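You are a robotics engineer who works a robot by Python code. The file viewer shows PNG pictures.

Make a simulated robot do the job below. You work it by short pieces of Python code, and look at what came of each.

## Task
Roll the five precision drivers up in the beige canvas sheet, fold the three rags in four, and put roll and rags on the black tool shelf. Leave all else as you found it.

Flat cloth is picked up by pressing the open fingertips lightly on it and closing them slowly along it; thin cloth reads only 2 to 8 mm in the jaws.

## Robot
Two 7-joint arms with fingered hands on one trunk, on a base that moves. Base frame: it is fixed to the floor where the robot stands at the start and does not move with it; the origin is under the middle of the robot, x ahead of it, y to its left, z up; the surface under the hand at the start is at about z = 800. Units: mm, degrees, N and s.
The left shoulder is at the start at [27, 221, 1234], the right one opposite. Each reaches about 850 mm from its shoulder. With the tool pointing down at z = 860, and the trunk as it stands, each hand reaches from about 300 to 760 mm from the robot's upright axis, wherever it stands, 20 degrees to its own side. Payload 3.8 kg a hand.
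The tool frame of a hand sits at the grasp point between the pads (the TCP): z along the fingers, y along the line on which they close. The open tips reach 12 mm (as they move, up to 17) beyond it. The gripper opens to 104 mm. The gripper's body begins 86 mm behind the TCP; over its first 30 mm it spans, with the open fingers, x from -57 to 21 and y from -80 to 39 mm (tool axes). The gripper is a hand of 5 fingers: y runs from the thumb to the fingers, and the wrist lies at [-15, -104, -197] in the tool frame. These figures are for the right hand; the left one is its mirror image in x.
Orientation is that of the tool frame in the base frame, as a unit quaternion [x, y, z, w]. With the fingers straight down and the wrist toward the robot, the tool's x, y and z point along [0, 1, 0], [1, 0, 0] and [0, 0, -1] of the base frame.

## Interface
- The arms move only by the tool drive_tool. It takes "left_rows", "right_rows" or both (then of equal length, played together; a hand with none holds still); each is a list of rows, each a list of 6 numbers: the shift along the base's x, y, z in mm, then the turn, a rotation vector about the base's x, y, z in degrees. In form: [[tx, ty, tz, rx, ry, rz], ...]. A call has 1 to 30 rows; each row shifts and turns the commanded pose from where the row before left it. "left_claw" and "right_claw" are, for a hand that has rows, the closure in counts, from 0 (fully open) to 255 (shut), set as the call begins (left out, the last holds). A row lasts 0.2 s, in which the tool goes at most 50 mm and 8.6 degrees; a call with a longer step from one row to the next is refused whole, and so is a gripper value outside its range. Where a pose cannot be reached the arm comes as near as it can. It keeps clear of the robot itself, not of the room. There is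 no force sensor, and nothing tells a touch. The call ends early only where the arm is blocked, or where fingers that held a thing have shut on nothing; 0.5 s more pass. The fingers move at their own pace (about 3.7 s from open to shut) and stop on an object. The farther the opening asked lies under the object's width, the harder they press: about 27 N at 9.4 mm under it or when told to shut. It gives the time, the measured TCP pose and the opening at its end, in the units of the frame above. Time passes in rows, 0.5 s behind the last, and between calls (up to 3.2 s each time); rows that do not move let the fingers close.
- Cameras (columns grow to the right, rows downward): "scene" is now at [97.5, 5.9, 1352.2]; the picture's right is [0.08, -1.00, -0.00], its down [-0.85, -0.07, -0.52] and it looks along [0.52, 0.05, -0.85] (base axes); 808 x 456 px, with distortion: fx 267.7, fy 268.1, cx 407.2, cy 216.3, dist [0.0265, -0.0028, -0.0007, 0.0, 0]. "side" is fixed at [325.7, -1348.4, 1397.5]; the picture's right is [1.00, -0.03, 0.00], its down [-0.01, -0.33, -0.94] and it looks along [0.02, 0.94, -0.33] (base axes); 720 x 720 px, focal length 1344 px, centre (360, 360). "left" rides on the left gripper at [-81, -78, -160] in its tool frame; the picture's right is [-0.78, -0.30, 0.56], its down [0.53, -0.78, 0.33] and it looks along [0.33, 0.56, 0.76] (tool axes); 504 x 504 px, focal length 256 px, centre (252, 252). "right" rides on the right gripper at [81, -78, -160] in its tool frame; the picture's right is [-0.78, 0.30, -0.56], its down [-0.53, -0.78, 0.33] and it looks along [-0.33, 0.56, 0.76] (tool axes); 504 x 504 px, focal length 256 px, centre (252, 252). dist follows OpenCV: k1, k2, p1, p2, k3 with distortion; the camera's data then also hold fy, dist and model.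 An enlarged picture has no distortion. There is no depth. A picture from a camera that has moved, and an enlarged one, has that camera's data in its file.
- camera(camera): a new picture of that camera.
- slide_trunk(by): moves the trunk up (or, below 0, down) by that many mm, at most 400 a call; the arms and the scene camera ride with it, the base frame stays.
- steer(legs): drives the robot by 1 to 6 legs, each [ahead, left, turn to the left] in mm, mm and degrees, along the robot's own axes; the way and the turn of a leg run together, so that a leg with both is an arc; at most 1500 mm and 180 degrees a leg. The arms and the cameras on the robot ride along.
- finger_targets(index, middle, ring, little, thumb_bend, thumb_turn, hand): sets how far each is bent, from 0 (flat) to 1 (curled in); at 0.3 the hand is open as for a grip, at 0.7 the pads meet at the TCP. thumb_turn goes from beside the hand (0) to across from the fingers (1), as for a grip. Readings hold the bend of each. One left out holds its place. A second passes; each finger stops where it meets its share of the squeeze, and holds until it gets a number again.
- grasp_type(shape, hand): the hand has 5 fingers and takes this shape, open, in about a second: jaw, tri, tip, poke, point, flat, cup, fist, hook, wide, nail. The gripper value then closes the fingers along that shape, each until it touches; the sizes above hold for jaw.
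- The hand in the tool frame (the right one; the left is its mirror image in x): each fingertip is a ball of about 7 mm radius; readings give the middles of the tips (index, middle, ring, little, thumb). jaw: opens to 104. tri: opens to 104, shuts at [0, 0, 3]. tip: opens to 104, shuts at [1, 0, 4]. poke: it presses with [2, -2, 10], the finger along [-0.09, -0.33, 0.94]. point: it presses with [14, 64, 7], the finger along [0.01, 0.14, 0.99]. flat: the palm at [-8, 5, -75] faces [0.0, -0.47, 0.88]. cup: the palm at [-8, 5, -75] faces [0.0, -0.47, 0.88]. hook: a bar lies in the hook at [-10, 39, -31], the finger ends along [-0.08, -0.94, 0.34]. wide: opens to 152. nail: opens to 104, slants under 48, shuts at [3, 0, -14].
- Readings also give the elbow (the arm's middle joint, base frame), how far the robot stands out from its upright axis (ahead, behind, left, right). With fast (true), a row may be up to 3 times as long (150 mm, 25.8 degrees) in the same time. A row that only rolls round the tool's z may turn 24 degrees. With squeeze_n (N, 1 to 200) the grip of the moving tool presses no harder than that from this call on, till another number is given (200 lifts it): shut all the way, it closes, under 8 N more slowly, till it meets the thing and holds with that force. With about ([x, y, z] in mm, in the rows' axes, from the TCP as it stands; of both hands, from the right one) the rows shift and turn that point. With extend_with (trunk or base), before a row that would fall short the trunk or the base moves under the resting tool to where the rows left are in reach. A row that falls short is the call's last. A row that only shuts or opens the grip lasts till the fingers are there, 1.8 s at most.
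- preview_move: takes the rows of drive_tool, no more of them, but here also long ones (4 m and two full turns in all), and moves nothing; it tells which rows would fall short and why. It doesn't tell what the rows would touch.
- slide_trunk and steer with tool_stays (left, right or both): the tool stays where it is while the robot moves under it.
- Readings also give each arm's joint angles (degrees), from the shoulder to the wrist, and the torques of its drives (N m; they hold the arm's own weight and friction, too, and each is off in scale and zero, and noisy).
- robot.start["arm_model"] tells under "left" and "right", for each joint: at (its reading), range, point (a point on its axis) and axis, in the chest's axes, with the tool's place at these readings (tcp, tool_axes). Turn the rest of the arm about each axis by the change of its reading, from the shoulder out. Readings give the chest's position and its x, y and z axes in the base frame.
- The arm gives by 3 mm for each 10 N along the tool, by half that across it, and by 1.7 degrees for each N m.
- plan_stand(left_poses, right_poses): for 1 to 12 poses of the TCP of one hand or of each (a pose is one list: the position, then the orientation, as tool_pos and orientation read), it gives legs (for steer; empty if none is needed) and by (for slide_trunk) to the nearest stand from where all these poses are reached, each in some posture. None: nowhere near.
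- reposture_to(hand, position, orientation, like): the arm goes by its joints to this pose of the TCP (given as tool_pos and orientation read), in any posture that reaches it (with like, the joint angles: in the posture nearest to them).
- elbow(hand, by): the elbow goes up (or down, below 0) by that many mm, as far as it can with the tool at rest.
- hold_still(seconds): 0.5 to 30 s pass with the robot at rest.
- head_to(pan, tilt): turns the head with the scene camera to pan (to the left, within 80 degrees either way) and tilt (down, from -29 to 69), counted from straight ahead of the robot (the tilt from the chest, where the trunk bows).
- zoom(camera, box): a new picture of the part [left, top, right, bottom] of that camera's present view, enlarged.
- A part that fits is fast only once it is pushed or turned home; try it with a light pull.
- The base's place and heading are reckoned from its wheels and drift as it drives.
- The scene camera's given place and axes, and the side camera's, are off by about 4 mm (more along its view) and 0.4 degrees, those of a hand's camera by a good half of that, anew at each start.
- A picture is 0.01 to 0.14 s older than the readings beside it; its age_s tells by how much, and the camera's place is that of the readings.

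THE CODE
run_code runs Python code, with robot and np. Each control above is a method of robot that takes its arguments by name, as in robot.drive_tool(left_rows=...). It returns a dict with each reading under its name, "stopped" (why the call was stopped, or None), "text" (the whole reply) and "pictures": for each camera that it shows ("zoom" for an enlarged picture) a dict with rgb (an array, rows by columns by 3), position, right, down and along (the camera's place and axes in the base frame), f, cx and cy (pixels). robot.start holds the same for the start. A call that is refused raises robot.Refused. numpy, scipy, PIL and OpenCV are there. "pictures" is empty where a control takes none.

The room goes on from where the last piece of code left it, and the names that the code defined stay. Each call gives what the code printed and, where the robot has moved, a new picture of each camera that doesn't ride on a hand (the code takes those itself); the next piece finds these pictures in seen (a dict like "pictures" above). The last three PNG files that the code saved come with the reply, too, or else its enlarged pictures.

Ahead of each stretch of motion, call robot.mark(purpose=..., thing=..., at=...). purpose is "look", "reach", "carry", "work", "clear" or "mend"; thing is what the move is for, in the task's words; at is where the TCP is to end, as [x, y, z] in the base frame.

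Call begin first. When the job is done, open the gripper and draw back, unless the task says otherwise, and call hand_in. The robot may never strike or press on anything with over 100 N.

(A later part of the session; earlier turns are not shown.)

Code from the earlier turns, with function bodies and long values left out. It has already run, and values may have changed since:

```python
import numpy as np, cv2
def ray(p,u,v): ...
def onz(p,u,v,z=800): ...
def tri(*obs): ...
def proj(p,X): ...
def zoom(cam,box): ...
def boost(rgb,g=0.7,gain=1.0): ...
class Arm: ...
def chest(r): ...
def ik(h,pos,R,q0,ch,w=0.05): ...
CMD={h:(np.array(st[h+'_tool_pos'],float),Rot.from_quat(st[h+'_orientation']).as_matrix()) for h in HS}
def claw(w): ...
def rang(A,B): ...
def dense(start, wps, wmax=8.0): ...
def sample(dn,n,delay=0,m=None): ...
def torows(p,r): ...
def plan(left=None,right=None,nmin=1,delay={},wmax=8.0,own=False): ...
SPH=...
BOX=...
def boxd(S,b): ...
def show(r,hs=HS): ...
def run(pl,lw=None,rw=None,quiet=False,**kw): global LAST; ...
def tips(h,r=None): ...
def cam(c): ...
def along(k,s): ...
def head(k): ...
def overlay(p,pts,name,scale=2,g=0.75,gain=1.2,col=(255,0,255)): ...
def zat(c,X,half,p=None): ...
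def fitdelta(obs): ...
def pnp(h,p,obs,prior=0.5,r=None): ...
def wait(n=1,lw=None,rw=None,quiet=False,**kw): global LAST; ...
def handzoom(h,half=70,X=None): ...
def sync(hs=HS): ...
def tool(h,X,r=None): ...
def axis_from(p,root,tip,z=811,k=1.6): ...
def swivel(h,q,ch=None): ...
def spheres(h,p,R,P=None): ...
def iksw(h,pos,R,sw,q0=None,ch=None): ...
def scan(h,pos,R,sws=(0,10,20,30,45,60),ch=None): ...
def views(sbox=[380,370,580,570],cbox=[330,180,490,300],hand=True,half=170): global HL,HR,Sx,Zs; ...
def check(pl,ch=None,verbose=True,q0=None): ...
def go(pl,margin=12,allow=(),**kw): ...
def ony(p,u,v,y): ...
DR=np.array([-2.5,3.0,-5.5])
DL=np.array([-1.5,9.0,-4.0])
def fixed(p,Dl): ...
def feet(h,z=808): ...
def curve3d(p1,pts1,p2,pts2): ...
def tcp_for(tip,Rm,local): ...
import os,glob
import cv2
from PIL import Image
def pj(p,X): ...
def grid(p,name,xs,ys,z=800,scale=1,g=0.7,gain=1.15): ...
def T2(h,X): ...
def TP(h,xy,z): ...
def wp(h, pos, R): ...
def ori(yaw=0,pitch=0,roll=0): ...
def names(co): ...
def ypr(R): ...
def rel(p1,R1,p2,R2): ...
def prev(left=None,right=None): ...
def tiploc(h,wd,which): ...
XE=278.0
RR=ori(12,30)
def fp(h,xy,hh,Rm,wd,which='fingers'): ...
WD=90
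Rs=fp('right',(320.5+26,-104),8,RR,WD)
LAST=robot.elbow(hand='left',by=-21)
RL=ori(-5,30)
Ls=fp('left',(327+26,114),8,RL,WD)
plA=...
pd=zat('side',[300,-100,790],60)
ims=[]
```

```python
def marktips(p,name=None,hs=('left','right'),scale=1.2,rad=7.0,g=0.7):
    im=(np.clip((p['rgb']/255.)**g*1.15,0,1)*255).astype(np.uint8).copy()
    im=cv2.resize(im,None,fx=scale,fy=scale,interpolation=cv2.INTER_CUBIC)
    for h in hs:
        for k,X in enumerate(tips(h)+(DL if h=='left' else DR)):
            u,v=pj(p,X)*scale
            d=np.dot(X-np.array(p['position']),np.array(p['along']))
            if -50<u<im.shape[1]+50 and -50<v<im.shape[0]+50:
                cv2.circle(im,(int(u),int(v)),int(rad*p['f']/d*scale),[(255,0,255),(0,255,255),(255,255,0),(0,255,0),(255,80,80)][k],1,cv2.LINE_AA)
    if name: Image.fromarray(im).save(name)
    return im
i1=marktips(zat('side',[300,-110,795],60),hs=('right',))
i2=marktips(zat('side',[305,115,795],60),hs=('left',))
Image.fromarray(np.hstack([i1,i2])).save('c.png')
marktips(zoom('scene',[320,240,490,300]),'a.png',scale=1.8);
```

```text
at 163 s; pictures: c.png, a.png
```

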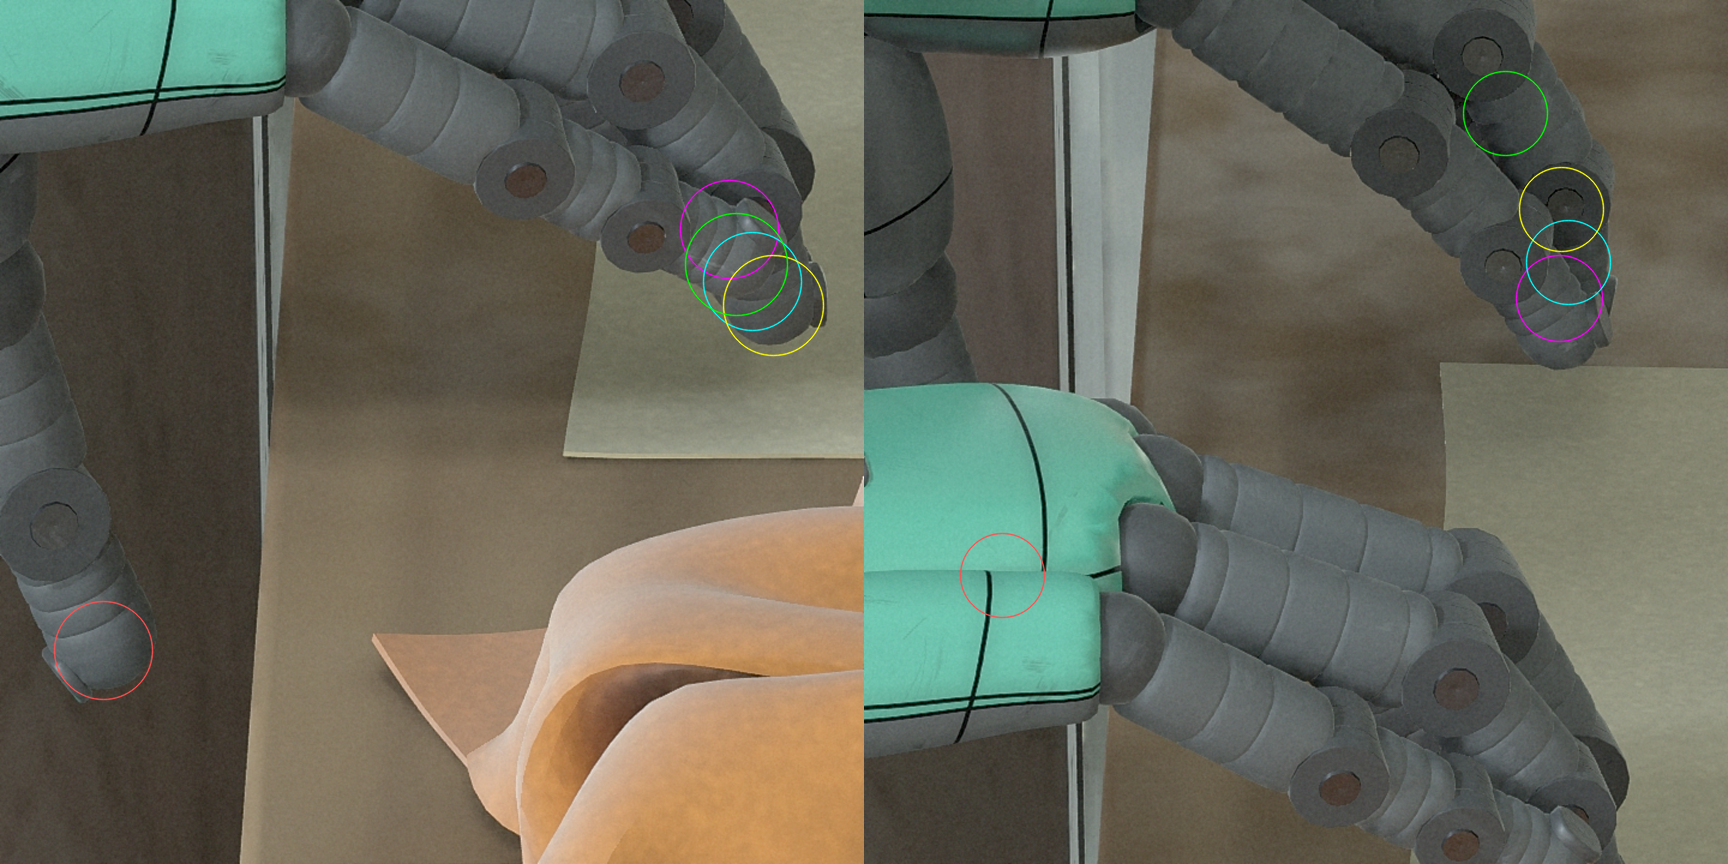

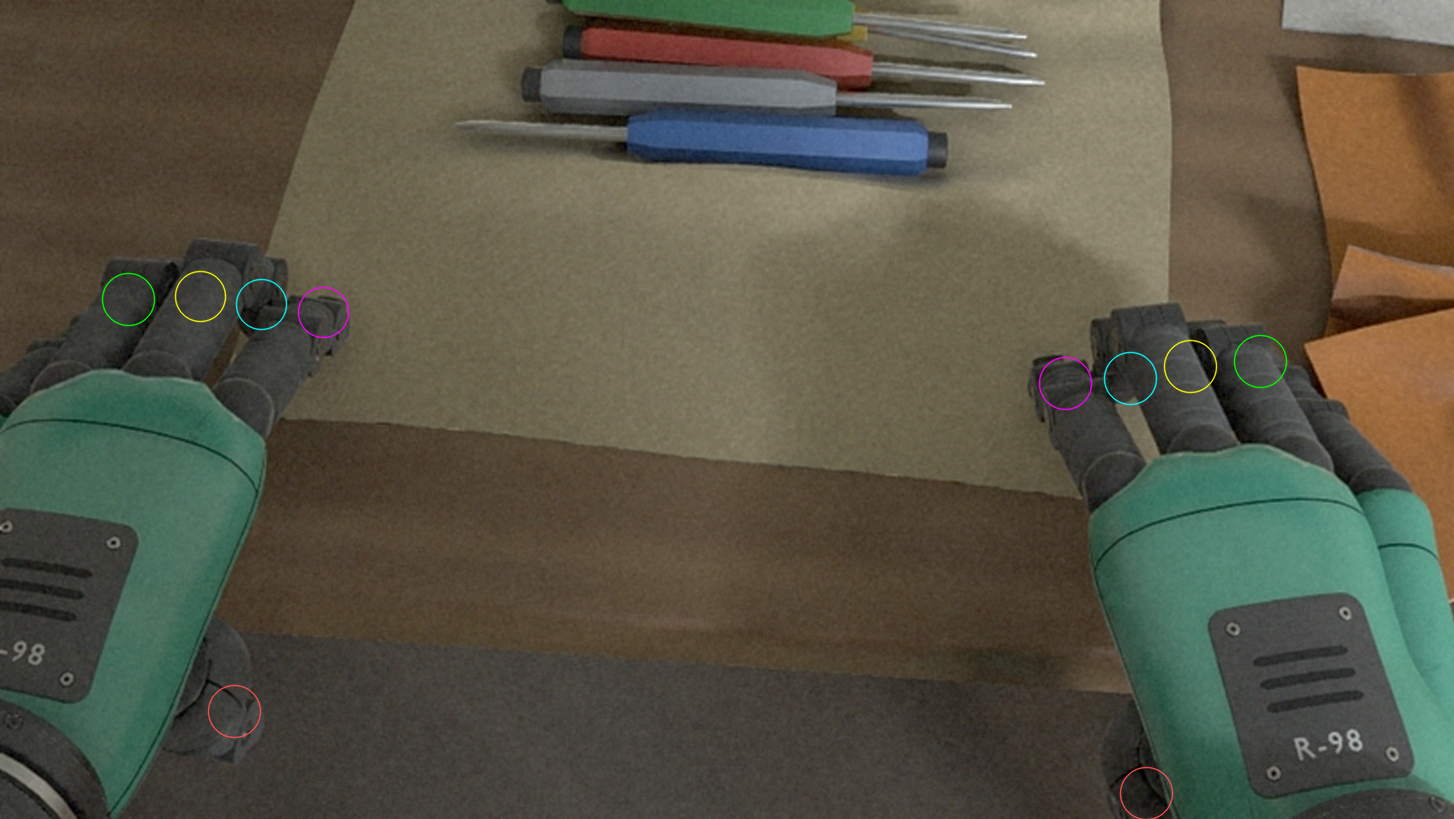

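```python
DL0=DL.copy(); DR0=DR.copy()
pL=CMD['left'][0].copy(); pR=CMD['right'][0].copy()
l1=pL+[3.5,0,-12.8]; r1=pR+[2.5,0,-17.3]
robot.mark(purpose='reach',thing='beige canvas sheet',at=[float(x) for x in l1])
pl=plan(left=[(l1+[0,0,4],None,6),(l1,None,2)],right=[(r1+[0,0,4],None,7),(r1,None,2)])
r=go(pl,allow=('left table','right table'))
l2=l1+[-63,0,0]; r2=r1+[-56.5,0,0]
robot.mark(purpose='work',thing='beige canvas sheet',at=[float(x) for x in l2])
pl=plan(left=[(l1+[-4,0,0],None,4),(l2,None,8)],right=[(r1+[-4,0,0],None,4),(r2,None,8)])
r=go(pl,allow=('left table','right table'))
DL=DL0+[0,0,-4.5]; DR=DR0+[0,0,1.5]
i1=marktips(zat('side',[270,-110,795],60),hs=('right',))
i2=marktips(zat('side',[270,115,795],60),hs=('left',))
Image.fromarray(np.hstack([i1,i2])).save('c.png')
marktips(zoom('scene',[320,205,490,325]),'a.png',scale=1.6)
Image.fromarray(np.hstack([marktips(fixed(zat(h,[275,y0,795],130),D_),hs=(),scale=1.6) for h,D_,y0 in (('left',DL,114),('right',DR,-104))])).save('b.png')
```

```text
left end q [-27.1  22.  -19.  118.2 -43.6 -25.6  57.6] elbow [-168.2  278.1  982.9]
right end q [-26.1   9.7 -22.3 114.8 -36.8 -20.6  36.9] elbow [-173.  -302.7  968.1]
rows 5 {'hands': (43, (14, 14), 0), 'left leftwall': (45, 16, 1), 'left table': (-5, 13, 5), 'right table': (-3, 13, 4)} {'q2': (np.float64(22.0), 5)}
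t 164.2 stopped None chest [-93.8, -43.9, 1236.1]
left [306.9 107.2 790.1] err [-0.6  0.6  0.4] 0.5 w 91.0 elbow [-171.0, 273.8, 983.0] q [-27.6, 21.3, -18.5, 118.1, -44.6, -25.0, 58.0] tq [0.38, 1.36, 1.2, 6.5, -0.32, 0.43, -0.02]
    tips [[-6.2, 52.3, 3.2], [11.1, 52.3, 3.8], [27.7, 52.0, 0.2], [42.3, 48.8, -14.6], [-0.4, -54.3, 2.8]]
right [ 302.4 -114.2  787.2] err [-0.2  0.2  2. ] 0.5 w 91.6 elbow [-169.8, -311.8, 967.9] q [-25.5, 11.5, -23.6, 114.8, -40.5, -21.4, 42.0] tq [1.13, -1.19, 1.1, 5.72, -0.05, 0.61, 0.06]
    tips [[6.1, 52.8, 4.0], [-10.8, 53.2, 3.7], [-27.6, 52.8, 0.4], [-42.1, 52.3, -15.8], [-0.5, -53.9, 3.2]]
left end q [-41.5  16.4 -14.6 123.7 -55.8 -18.4  62. ] elbow [-232.7  252.9 1013.9]
right end q [-37.8   8.  -21.3 119.7 -48.5 -15.6  43.4] elbow [-225.1 -294.9  997.1]
rows 10 {'hands': (43, (14, 14), 10), 'left table': (-4, 13, 1), 'right table': (-1, 13, 1)} {'q2': (np.float64(16.4), 10)}
t 166.7 stopped None chest [-93.7, -43.8, 1237.0]
left [244.4 107.4 789.9] err [-0.1  0.8  0.2] 0.5 w 91.2 elbow [-232.0, 253.0, 1015.0] q [-41.6, 16.6, -14.8, 123.5, -58.3, -18.6, 64.7] tq [-1.48, 0.95, 0.06, 6.31, -0.23, 0.33, -0.01]
    tips [[-6.0, 52.1, 3.9], [10.6, 51.3, 4.0], [27.7, 52.0, 0.2], [42.3, 48.8, -14.6], [-0.4, -54.3, 2.8]]
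right [ 246.7 -114.7  786.8] err [ 0.6 -0.3  1.6] 0.5 w 90.8 elbow [-216.3, -316.0, 995.9] q [-36.1, 12.3, -23.8, 119.6, -56.1, -18.5, 54.3] tq [-1.09, -0.94, 0.36, 4.34, -0.01, 0.27, -0.06]
    tips [[5.5, 51.7, 4.1], [-11.1, 52.0, 4.8], [-27.6, 52.8, 0.4], [-42.1, 52.3, -15.8], [-0.5, -53.9, 3.2]]
at 167 s; pictures: scene, side, c.png, a.png, b.png
```

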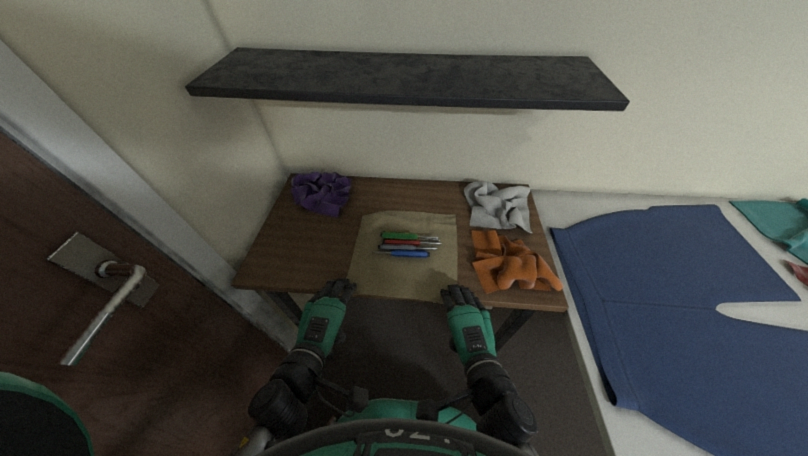

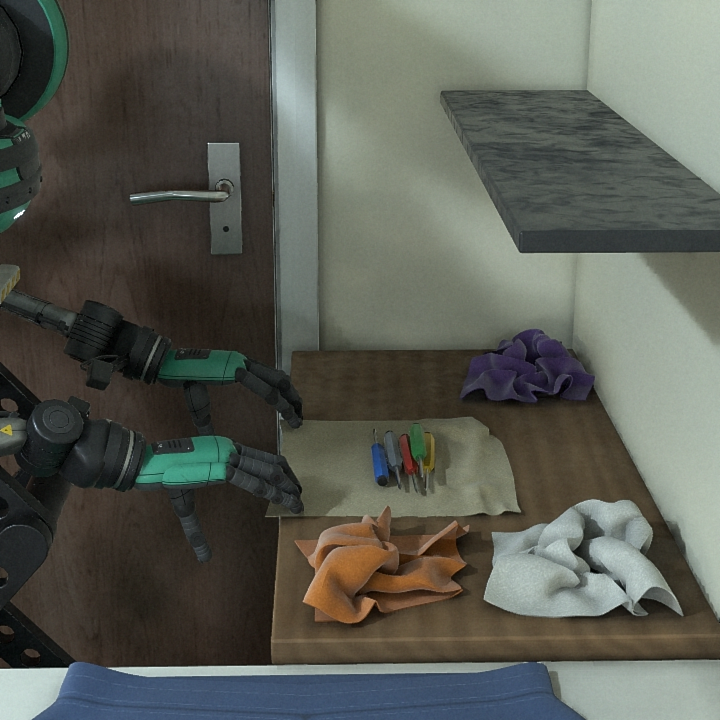

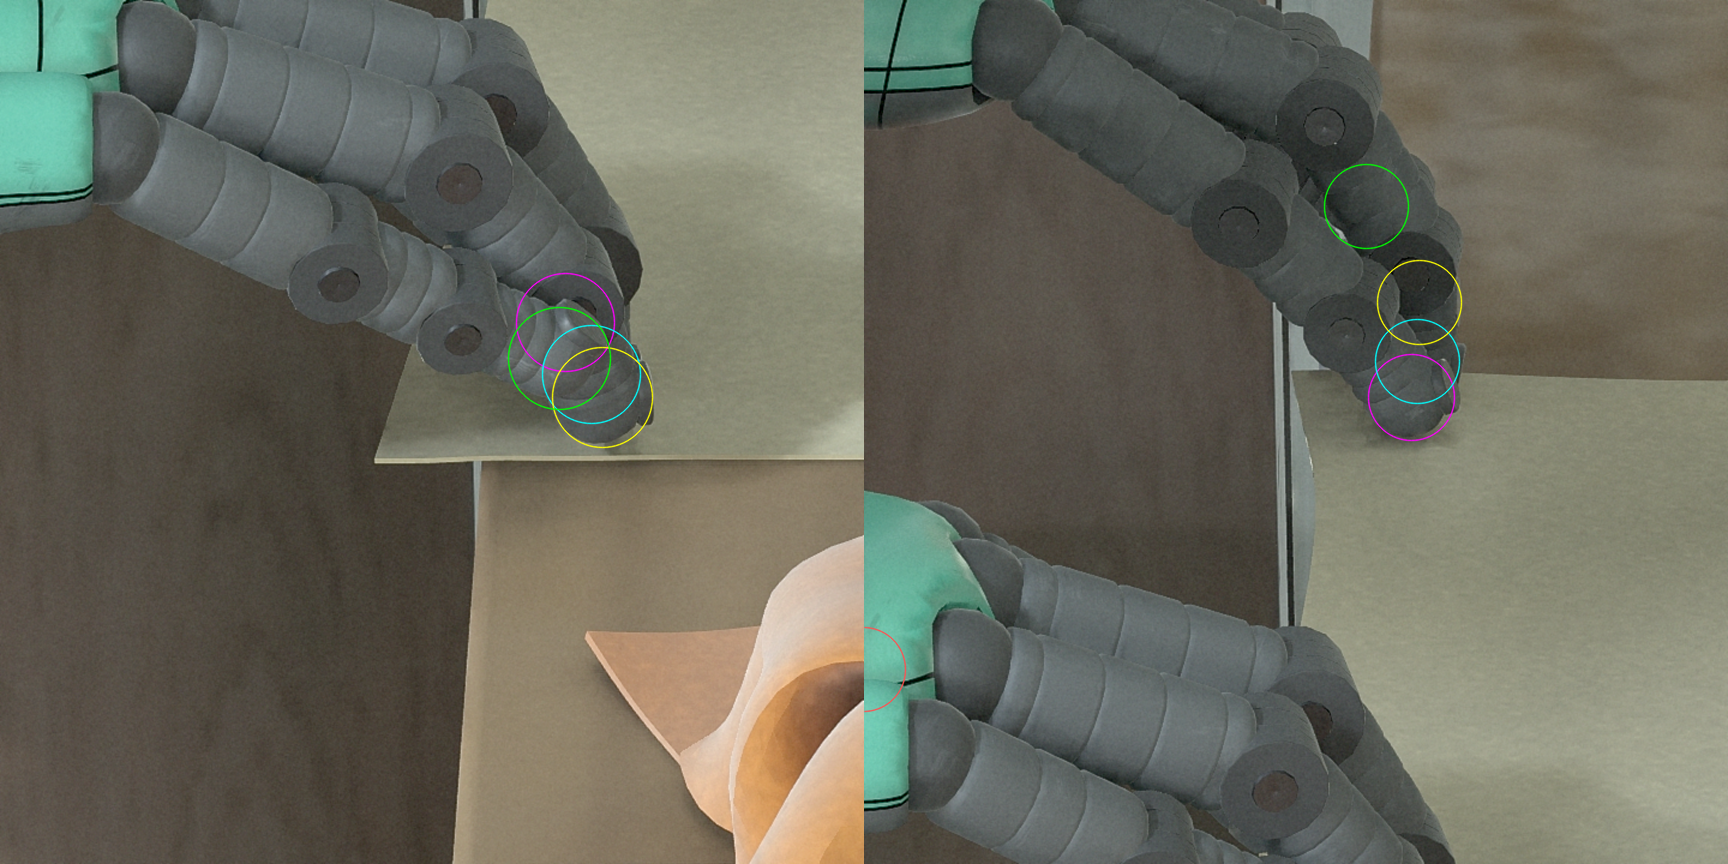

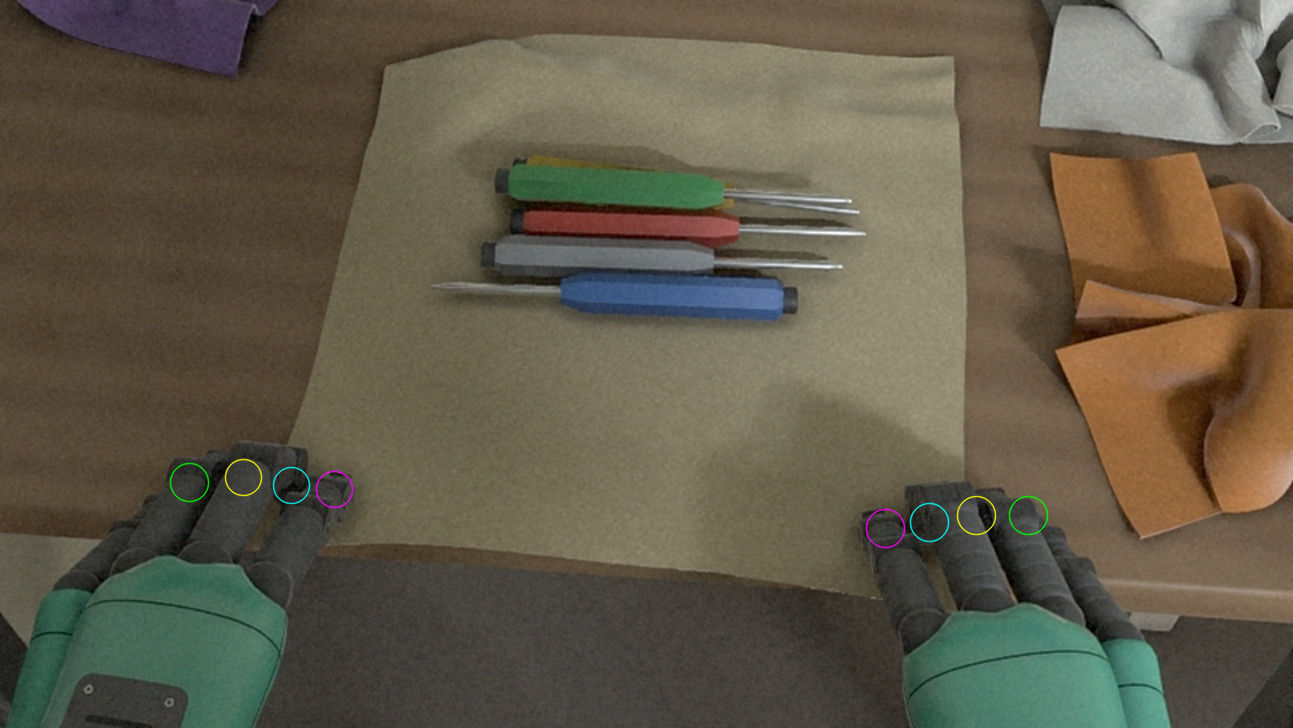

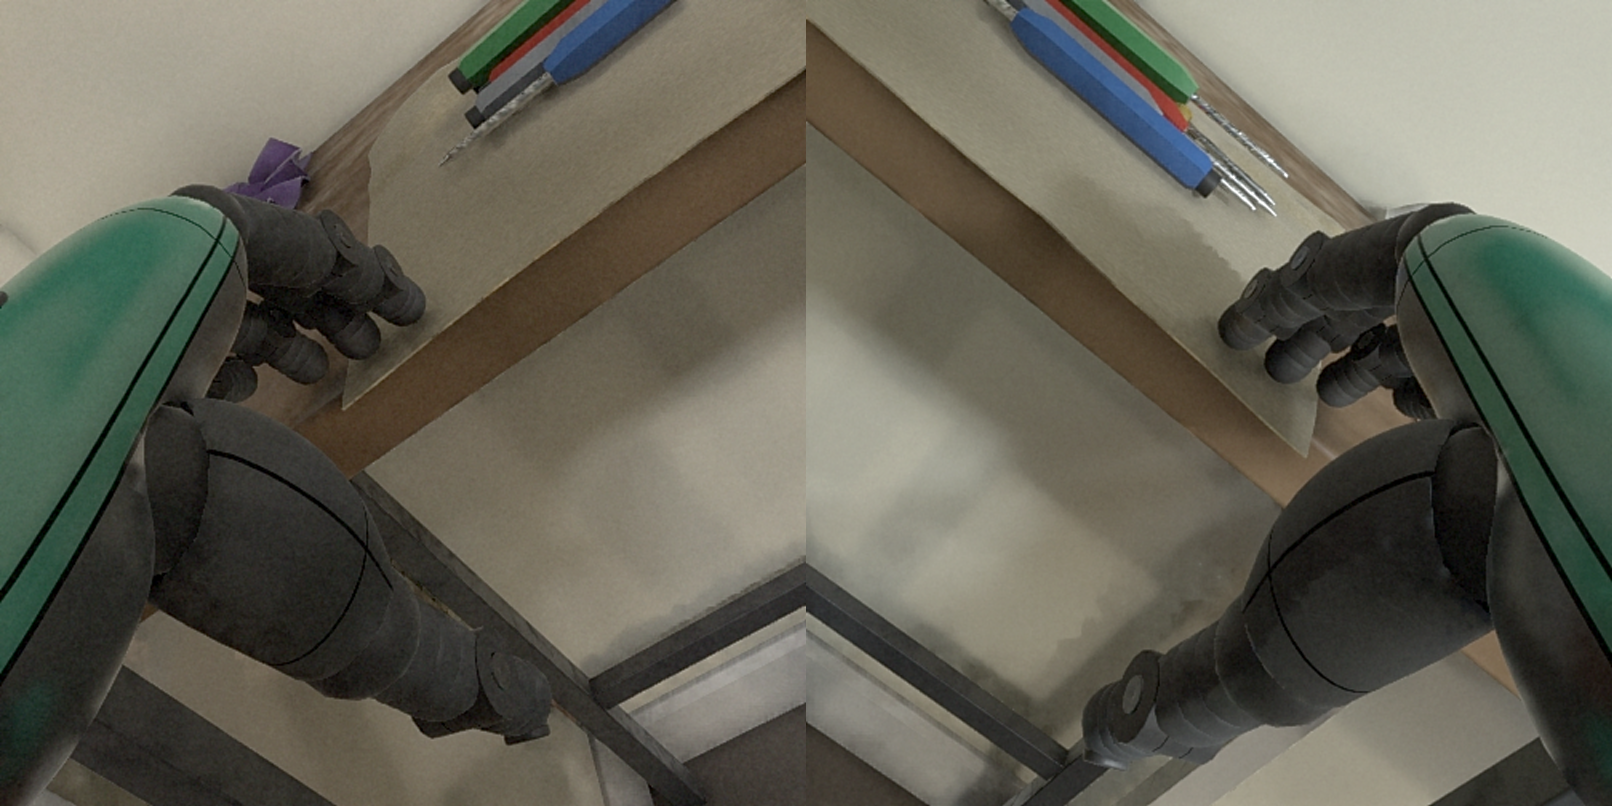

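```python
def TT(h,X,Rm,wd,which):
    return tcp_for(T2(h,X),Rm,tiploc(h,wd,which))
l3=l2+[-6.5,0,0]; r3=r2+[-3.5,0,0]
robot.mark(purpose='work',thing='beige canvas sheet',at=[float(x) for x in l3])
r=go(plan(left=[(l3,None,4)],right=[(r3,None,4)]),allow=('left table','right table'))
l4=TT('left',[XE-11,117,798.5-13],RL,42,'thumb'); r4=TT('right',[XE-11,-108,798.5-13],RR,42,'thumb')
print(l3,l4,r3,r4)
robot.mark(purpose='reach',thing='beige canvas sheet',at=[float(x) for x in l4])
pl=plan(left=[(l3+[0,0,14],None,8),(l4+[-6,0,-1],None,7),(l4,None,5)],right=[(r3+[0,0,15],None,8),(r4+[-6,0,-1],None,7),(r4,None,5)])
# the hands begin to close once the fingertips are off the cloth
print(type(pl), {k:(len(v) if hasattr(v,'__len__') else v) for k,v in pl.items()} if isinstance(pl,dict) else '')
r=go(plan(left=[(l3+[0,0,14],None,8)],right=[(r3+[0,0,15],None,8)]),allow=('left table','right table'),quiet=True)
r=go(plan(left=[(l4+[-8,0,-1],None,7),(l4,None,4)],right=[(r4+[-8,0,-1],None,7),(r4,None,4)]),lw=42,rw=42,allow=('left table','right table'))
def edgeviews(x=275):
    i1=marktips(zat('side',[x,-110,800],50),hs=('right',))
    i2=marktips(zat('side',[x,115,800],50),hs=('left',))
    Image.fromarray(np.hstack([i1,i2])).save('c.png')
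    Image.fromarray(np.hstack([marktips(fixed(zat(h,[x,y0,800],80),D_),hs=(),scale=1.6) for h,D_,y0 in (('left',DL,114),('right',DR,-104))])).save('b.png')
edgeviews()
print(tips('left')+DL,tips('right')+DR)
```

```text
left end q [-42.7  16.6 -14.6 123.9 -58.8 -18.1  64.9] elbow [-237.   253.7 1018.7]
right end q [-36.5  12.6 -24.  119.8 -55.8 -18.8  54.1] elbow [-218.  -317.   996.9]
rows 3 {'hands': (43, (14, 14), 3)} {'q2': (np.float64(16.6), 3)}
t 167.7 stopped None chest [-93.5, -43.9, 1237.0]
left [237.8 106.9 789.9] err [-0.2  0.3  0.2] 0.5 w 90.1 elbow [-239.0, 248.0, 1018.8] q [-43.2, 15.5, -14.2, 123.9, -60.0, -17.5, 65.3] tq [-1.62, 1.57, -0.15, 6.49, -0.1, 0.24, -0.05]
    tips [[-6.0, 52.1, 3.9], [10.6, 51.3, 4.0], [27.7, 52.0, 0.2], [42.3, 48.8, -14.6], [-0.4, -54.3, 2.8]]
right [ 243.9 -114.6  787.5] err [ 1.3 -0.2  2.3] 0.6 w 92.2 elbow [-220.0, -313.0, 997.9] q [-37.0, 11.9, -23.6, 119.9, -57.0, -18.0, 54.5] tq [-1.25, 0.49, 0.2, 4.49, 0.2, 0.05, -0.09]
    tips [[5.5, 51.7, 4.1], [-11.1, 52.0, 4.8], [-27.6, 52.8, 0.4], [-42.1, 52.3, -15.8], [-0.5, -53.9, 3.2]]
[238.  106.6 789.7] [292.2 105.9 811. ] [ 242.6 -114.4  785.2] [ 292.8 -106.1  806.5]
<class 'dict'> {'left': 2, 'right': 2}
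left end q [-43.2  19.  -15.3 126.9 -55.9 -20.8  63.2] elbow [-236.1  264.8 1022.5]
right end q [-36.5  14.8 -25.2 122.9 -53.1 -21.8  52.3] elbow [-216.5 -327.2  998.5]
rows 3 {'hands': (43, (14, 14), 3)} {'q2': (np.float64(16.5), 0)}
left end q [-30.4  24.3 -19.1 123.7 -43.2 -28.3  57.5] elbow [-180.1  288.6  994.7]
right end q [-24.6  16.4 -28.2 119.1 -42.9 -28.   47.4] elbow [-164.6 -334.1  971.9]
rows 10 {'hands': (34, (14, 14), 10), 'left leftwall': (40, 16, 10)} {'q2': (np.float64(18.8), 0)}
t 170.9 stopped None chest [-93.3, -44.0, 1237.0]
left [291.9 105.9 810.4] err [-0.3 -0.  -0.6] 0.4 w 42.8 elbow [-183.0, 284.0, 994.1] q [-30.9, 23.3, -18.6, 123.6, -43.6, -27.7, 57.1] tq [0.88, 2.34, 0.81, 7.3, -0.31, 0.47, -0.06]
    tips [[-6.0, 27.7, 3.8], [11.0, 28.6, 4.0], [28.0, 29.1, 0.4], [43.1, 31.0, -11.7], [0.0, -28.7, 3.4]]
right [ 292.8 -105.6  806.5] err [0.  0.5 0. ] 0.1 w 42.4 elbow [-166.0, -332.0, 972.0] q [-25.0, 15.9, -28.0, 119.2, -43.0, -27.7, 46.9] tq [3.05, -0.63, 1.0, 7.69, -0.16, 0.8, 0.01]
    tips [[5.9, 28.3, 3.6], [-10.8, 28.0, 4.7], [-27.1, 29.2, 0.1], [-42.5, 30.6, -12.0], [0.2, -27.5, 3.3]]
[[315.7 106.8 812.6]
 [317.9 123.7 812.8]
 [318.  140.7 816.2]
 [314.8 156.2 827.6]
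 [267.4 116.8 784.5]] [[ 314.8  -91.4  813.6]
 [ 318.5 -107.7  812.5]
 [ 320.7 -123.9  817.1]
 [ 319.1 -139.9  828.3]
 [ 268.6 -107.   785.9]]
at 171 s; pictures: scene, side, c.png, b.png
```

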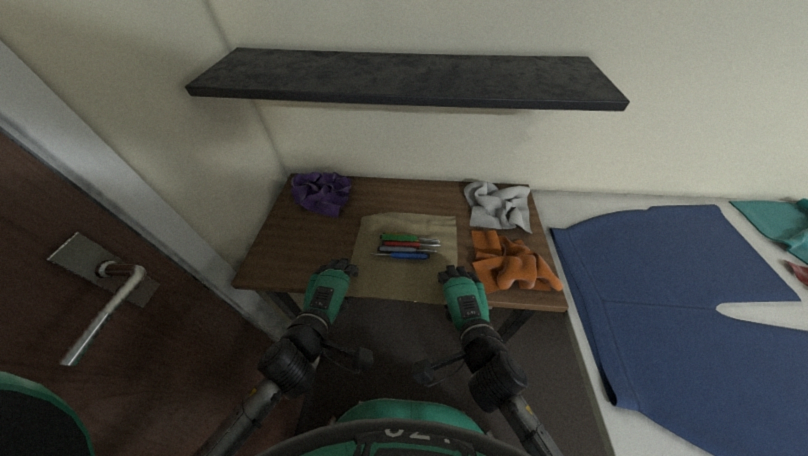

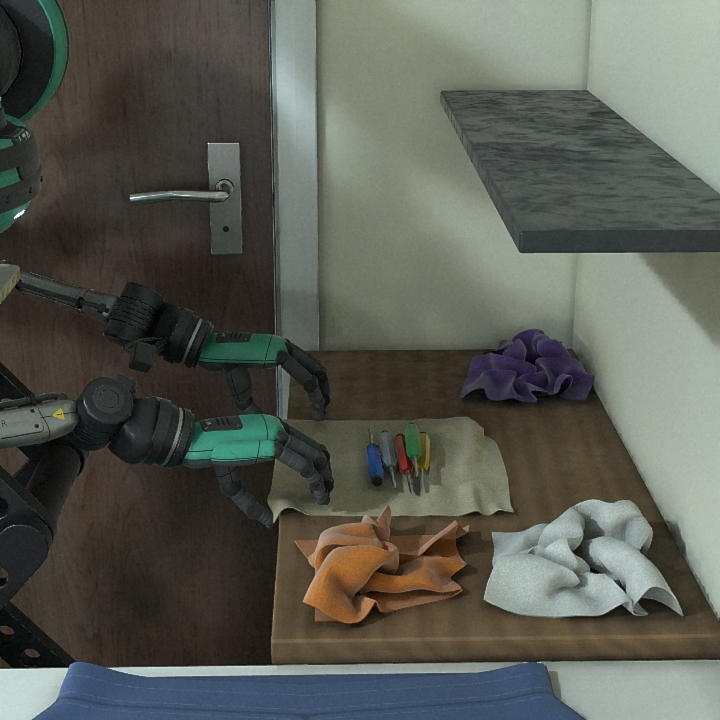

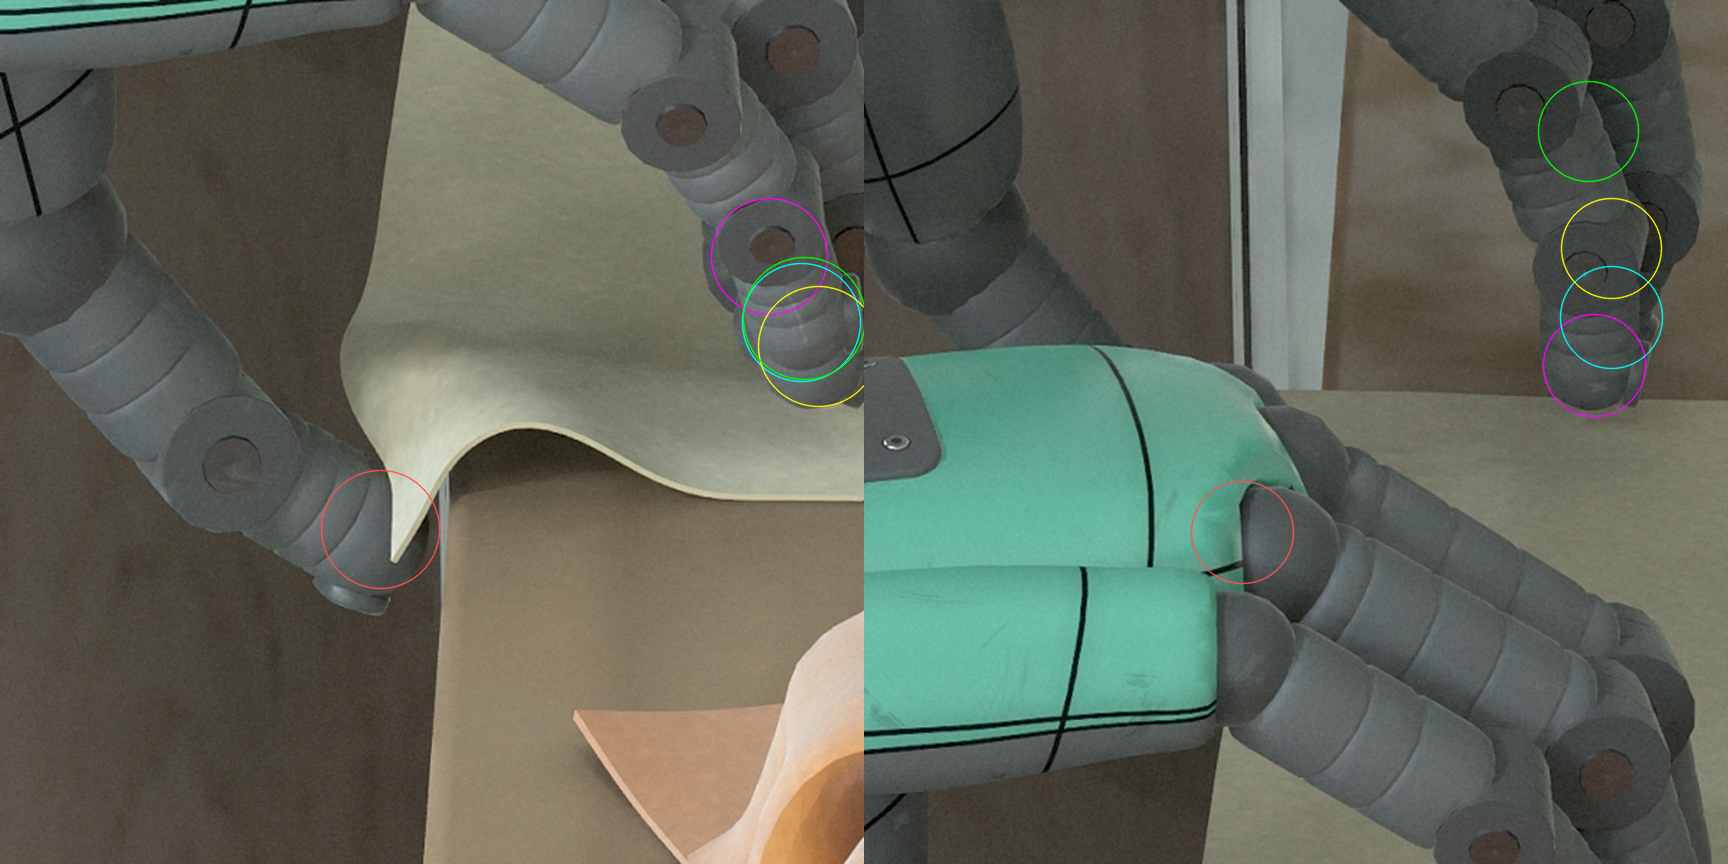

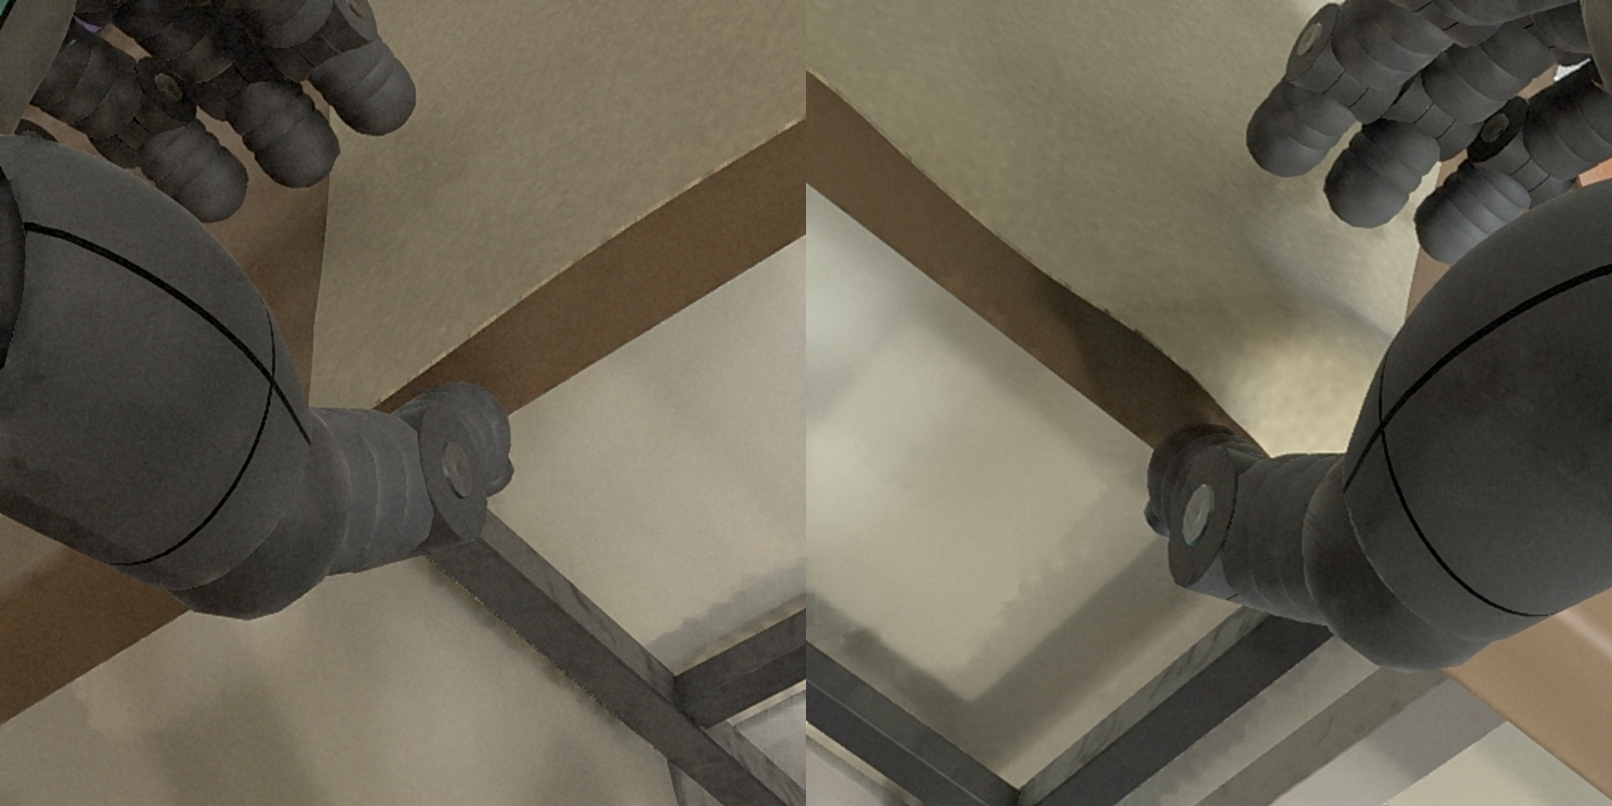

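```python
l5=TT('left',[XE-10,117,798.5+4],RL,30,'thumb'); r5=TT('right',[XE-10,-107,798.5+4],RR,30,'thumb')
l6=TT('left',[XE-6,117,798.5+10],RL,24,'thumb'); r6=TT('right',[XE-6,-107,798.5+10],RR,24,'thumb')
print(CMD['left'][0],l5,l6)
robot.mark(purpose='reach',thing='beige canvas sheet',at=[float(x) for x in l6])
r=go(plan(left=[(l5,None,5),(l6,None,3)],right=[(r5,None,5),(r6,None,3)]),lw=24,rw=24,allow=('left table','right table'))
edgeviews()
print(tips('left')+DL,tips('right')+DR)
```

```text
[292.2 105.9 811. ] [288.  106.4 825. ] [289.4 106.6 829.5]
left end q [-31.3  26.  -18.8 127.6 -40.3 -30.8  55.4] elbow [-181.7  296.5  999.5]
right end q [-25.1  17.7 -28.7 123.  -40.4 -30.8  45.1] elbow [-165.8 -340.5  974.2]
rows 6 {'hands': (34, (14, 14), 2), 'left leftwall': (33, 16, 6)} {'q2': (np.float64(23.8), 0)}
t 172.6 stopped None chest [-93.4, -43.9, 1237.0]
left [289.1 106.8 828.8] err [-0.3  0.2 -0.7] 0.4 w 24.1 elbow [-184.0, 293.1, 998.8] q [-31.6, 25.3, -18.6, 127.5, -40.9, -30.4, 55.4] tq [0.78, 2.16, 1.22, 7.5, -0.46, 0.66, 0.0]
    tips [[-5.6, 19.1, 4.5], [10.7, 19.6, 3.9], [28.1, 19.6, -0.4], [43.4, 22.3, -11.5], [0.1, -19.8, 2.6]]
right [ 289.7 -106.8  824.9] err [-0.5 -0.1 -0.1] 0.1 w 23.1 elbow [-166.9, -338.9, 973.9] q [-25.4, 17.5, -28.6, 123.0, -40.6, -30.6, 45.0] tq [2.26, -0.14, 1.53, 7.57, -0.32, 0.98, 0.08]
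    tips [[5.9, 18.9, 4.7], [-9.8, 19.2, 3.9], [-27.7, 20.0, -0.1], [-43.2, 20.7, -12.0], [0.4, -20.4, 3.0]]
[[305.9 108.7 826. ]
 [307.3 124.9 826.8]
 [306.6 142.5 830.5]
 [304.6 158.  841.4]
 [271.8 117.2 808.1]] [[ 304.3  -94.2  826.3]
 [ 307.4 -109.5  827.2]
 [ 309.8 -127.3  831.1]
 [ 307.8 -143.6  841.7]
 [ 271.3 -106.8  808.1]]
at 173 s; pictures: scene, side, c.png, b.png
```

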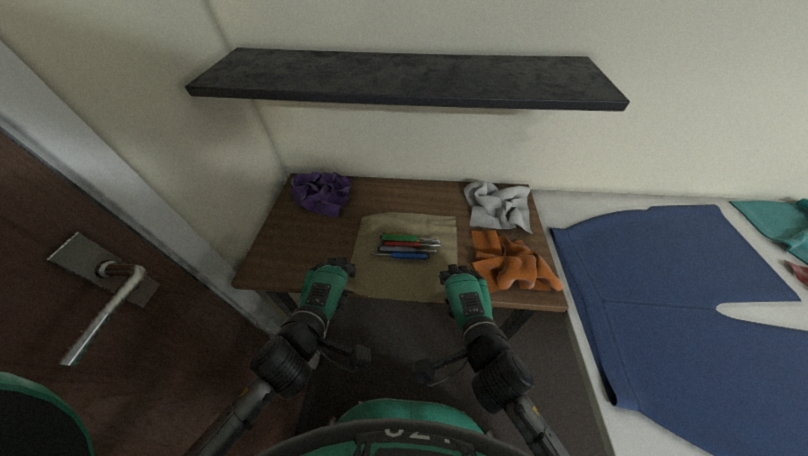

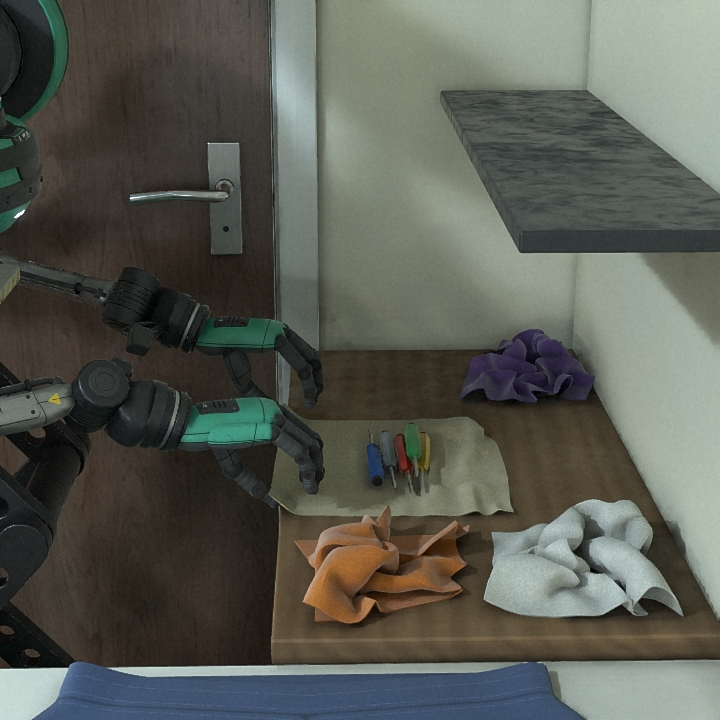

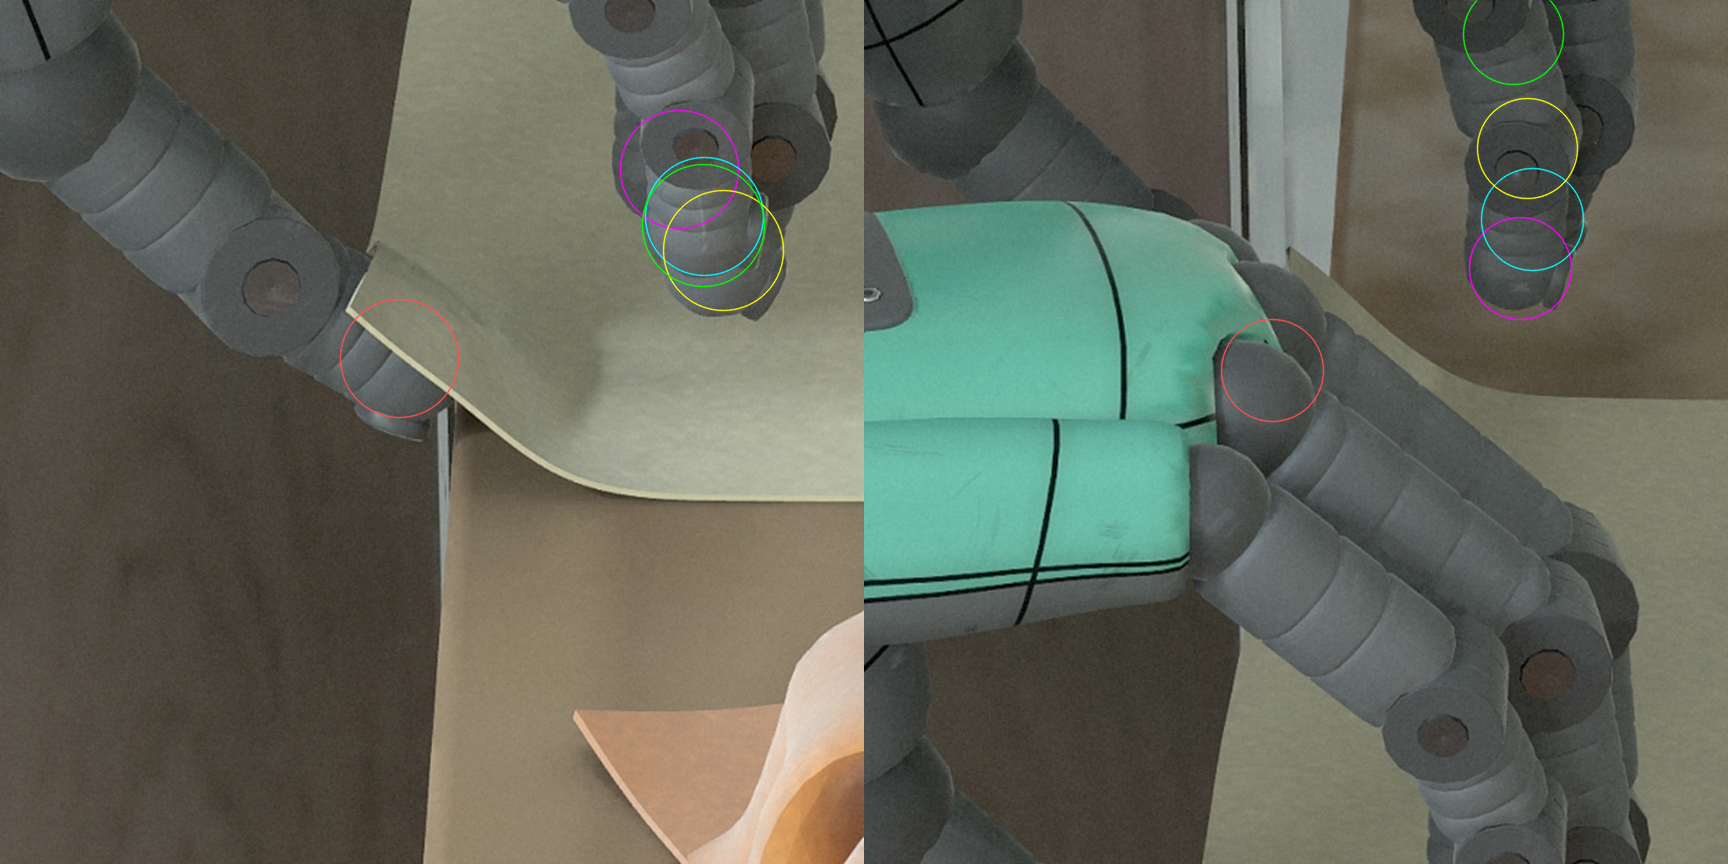

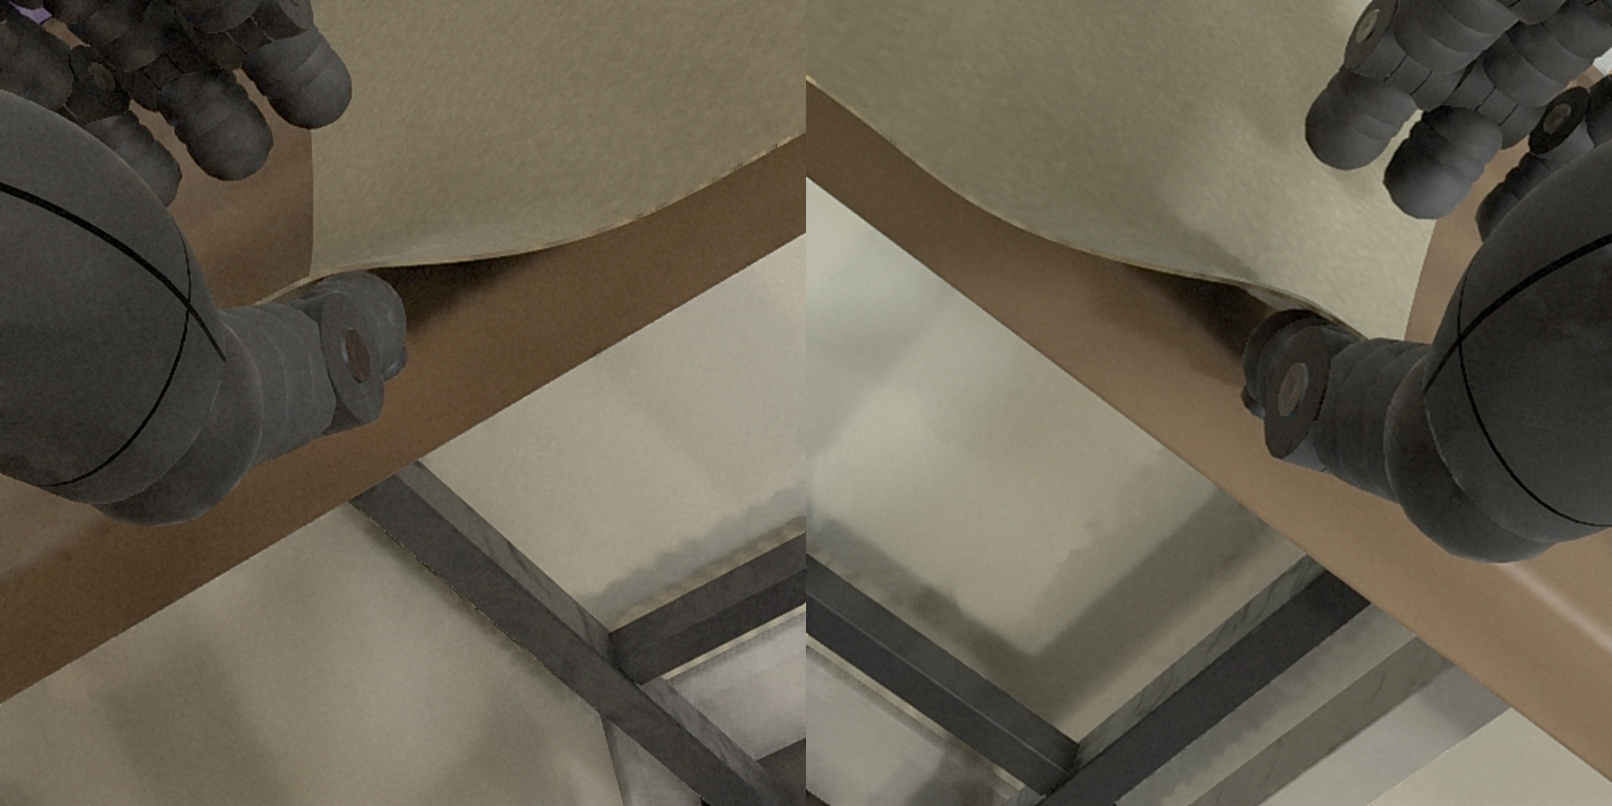

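```python
l7=TT('left',[XE-1.5,117,798.5+11.5],RL,0,'thumb'); r7=TT('right',[XE-4,-107,798.5+10.5],RR,0,'thumb')
robot.mark(purpose='reach',thing='beige canvas sheet',at=[float(x) for x in l7])
r=go(plan(left=[(l7,None,2)],right=[(r7,None,2)],nmin=5),lw=0,rw=0,squeeze_n=15,allow=('left table','right table'))
edgeviews()
print(tips('left')+DL,tips('right')+DR)
```

```text
left end q [-32.8  25.1 -18.3 127.3 -41.9 -29.4  56. ] elbow [-188.8  292.8 1001.6]
right end q [-27.2  17.3 -28.  122.9 -42.2 -29.   46. ] elbow [-175.4 -338.6  978. ]
rows 7 {'hands': (35, (14, 14), 0), 'left leftwall': (34, 16, 2)} {'q2': (np.float64(25.1), 7)}
t 176.0 stopped None chest [-93.4, -44.0, 1237.0]
left [283.1 108.5 824.2] err [-0.5  1.  -0.8] 0.4 w 0.0 elbow [-191.1, 290.0, 1001.8] q [-33.2, 24.5, -17.9, 127.2, -42.6, -28.9, 56.3] tq [0.41, 1.98, 1.05, 7.31, -0.35, 0.55, -0.03]
    tips [[-7.6, 4.0, 5.3], [9.8, 0.6, 4.1], [27.5, 0.7, 0.8], [42.6, 1.0, -12.7], [0.1, -4.2, 3.0]]
right [ 281.2 -109.7  819.4] err [-0.8 -0.9 -0.1] 0.1 w 0.0 elbow [-176.8, -338.0, 979.2] q [-27.5, 17.2, -27.8, 123.1, -42.5, -28.8, 46.1] tq [1.73, 0.14, 1.22, 7.98, -0.22, 0.96, 0.05]
    tips [[5.7, 3.7, 3.8], [-10.9, 1.6, 4.9], [-28.6, 0.0, -0.3], [-43.2, 1.3, -12.1], [-1.0, -6.4, 4.8]]
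[[287.1 109.4 813.1]
 [285.  127.1 812.4]
 [284.8 144.8 815.3]
 [279.5 160.4 827.1]
 [279.5 117.8 811. ]] [[ 282.5 -100.1  814. ]
 [ 284.7 -116.6  812. ]
 [ 284.5 -134.7  815.7]
 [ 282.8 -150.   826.6]
 [ 275.8 -108.3  808. ]]
at 177 s; pictures: scene, side, c.png, b.png
```

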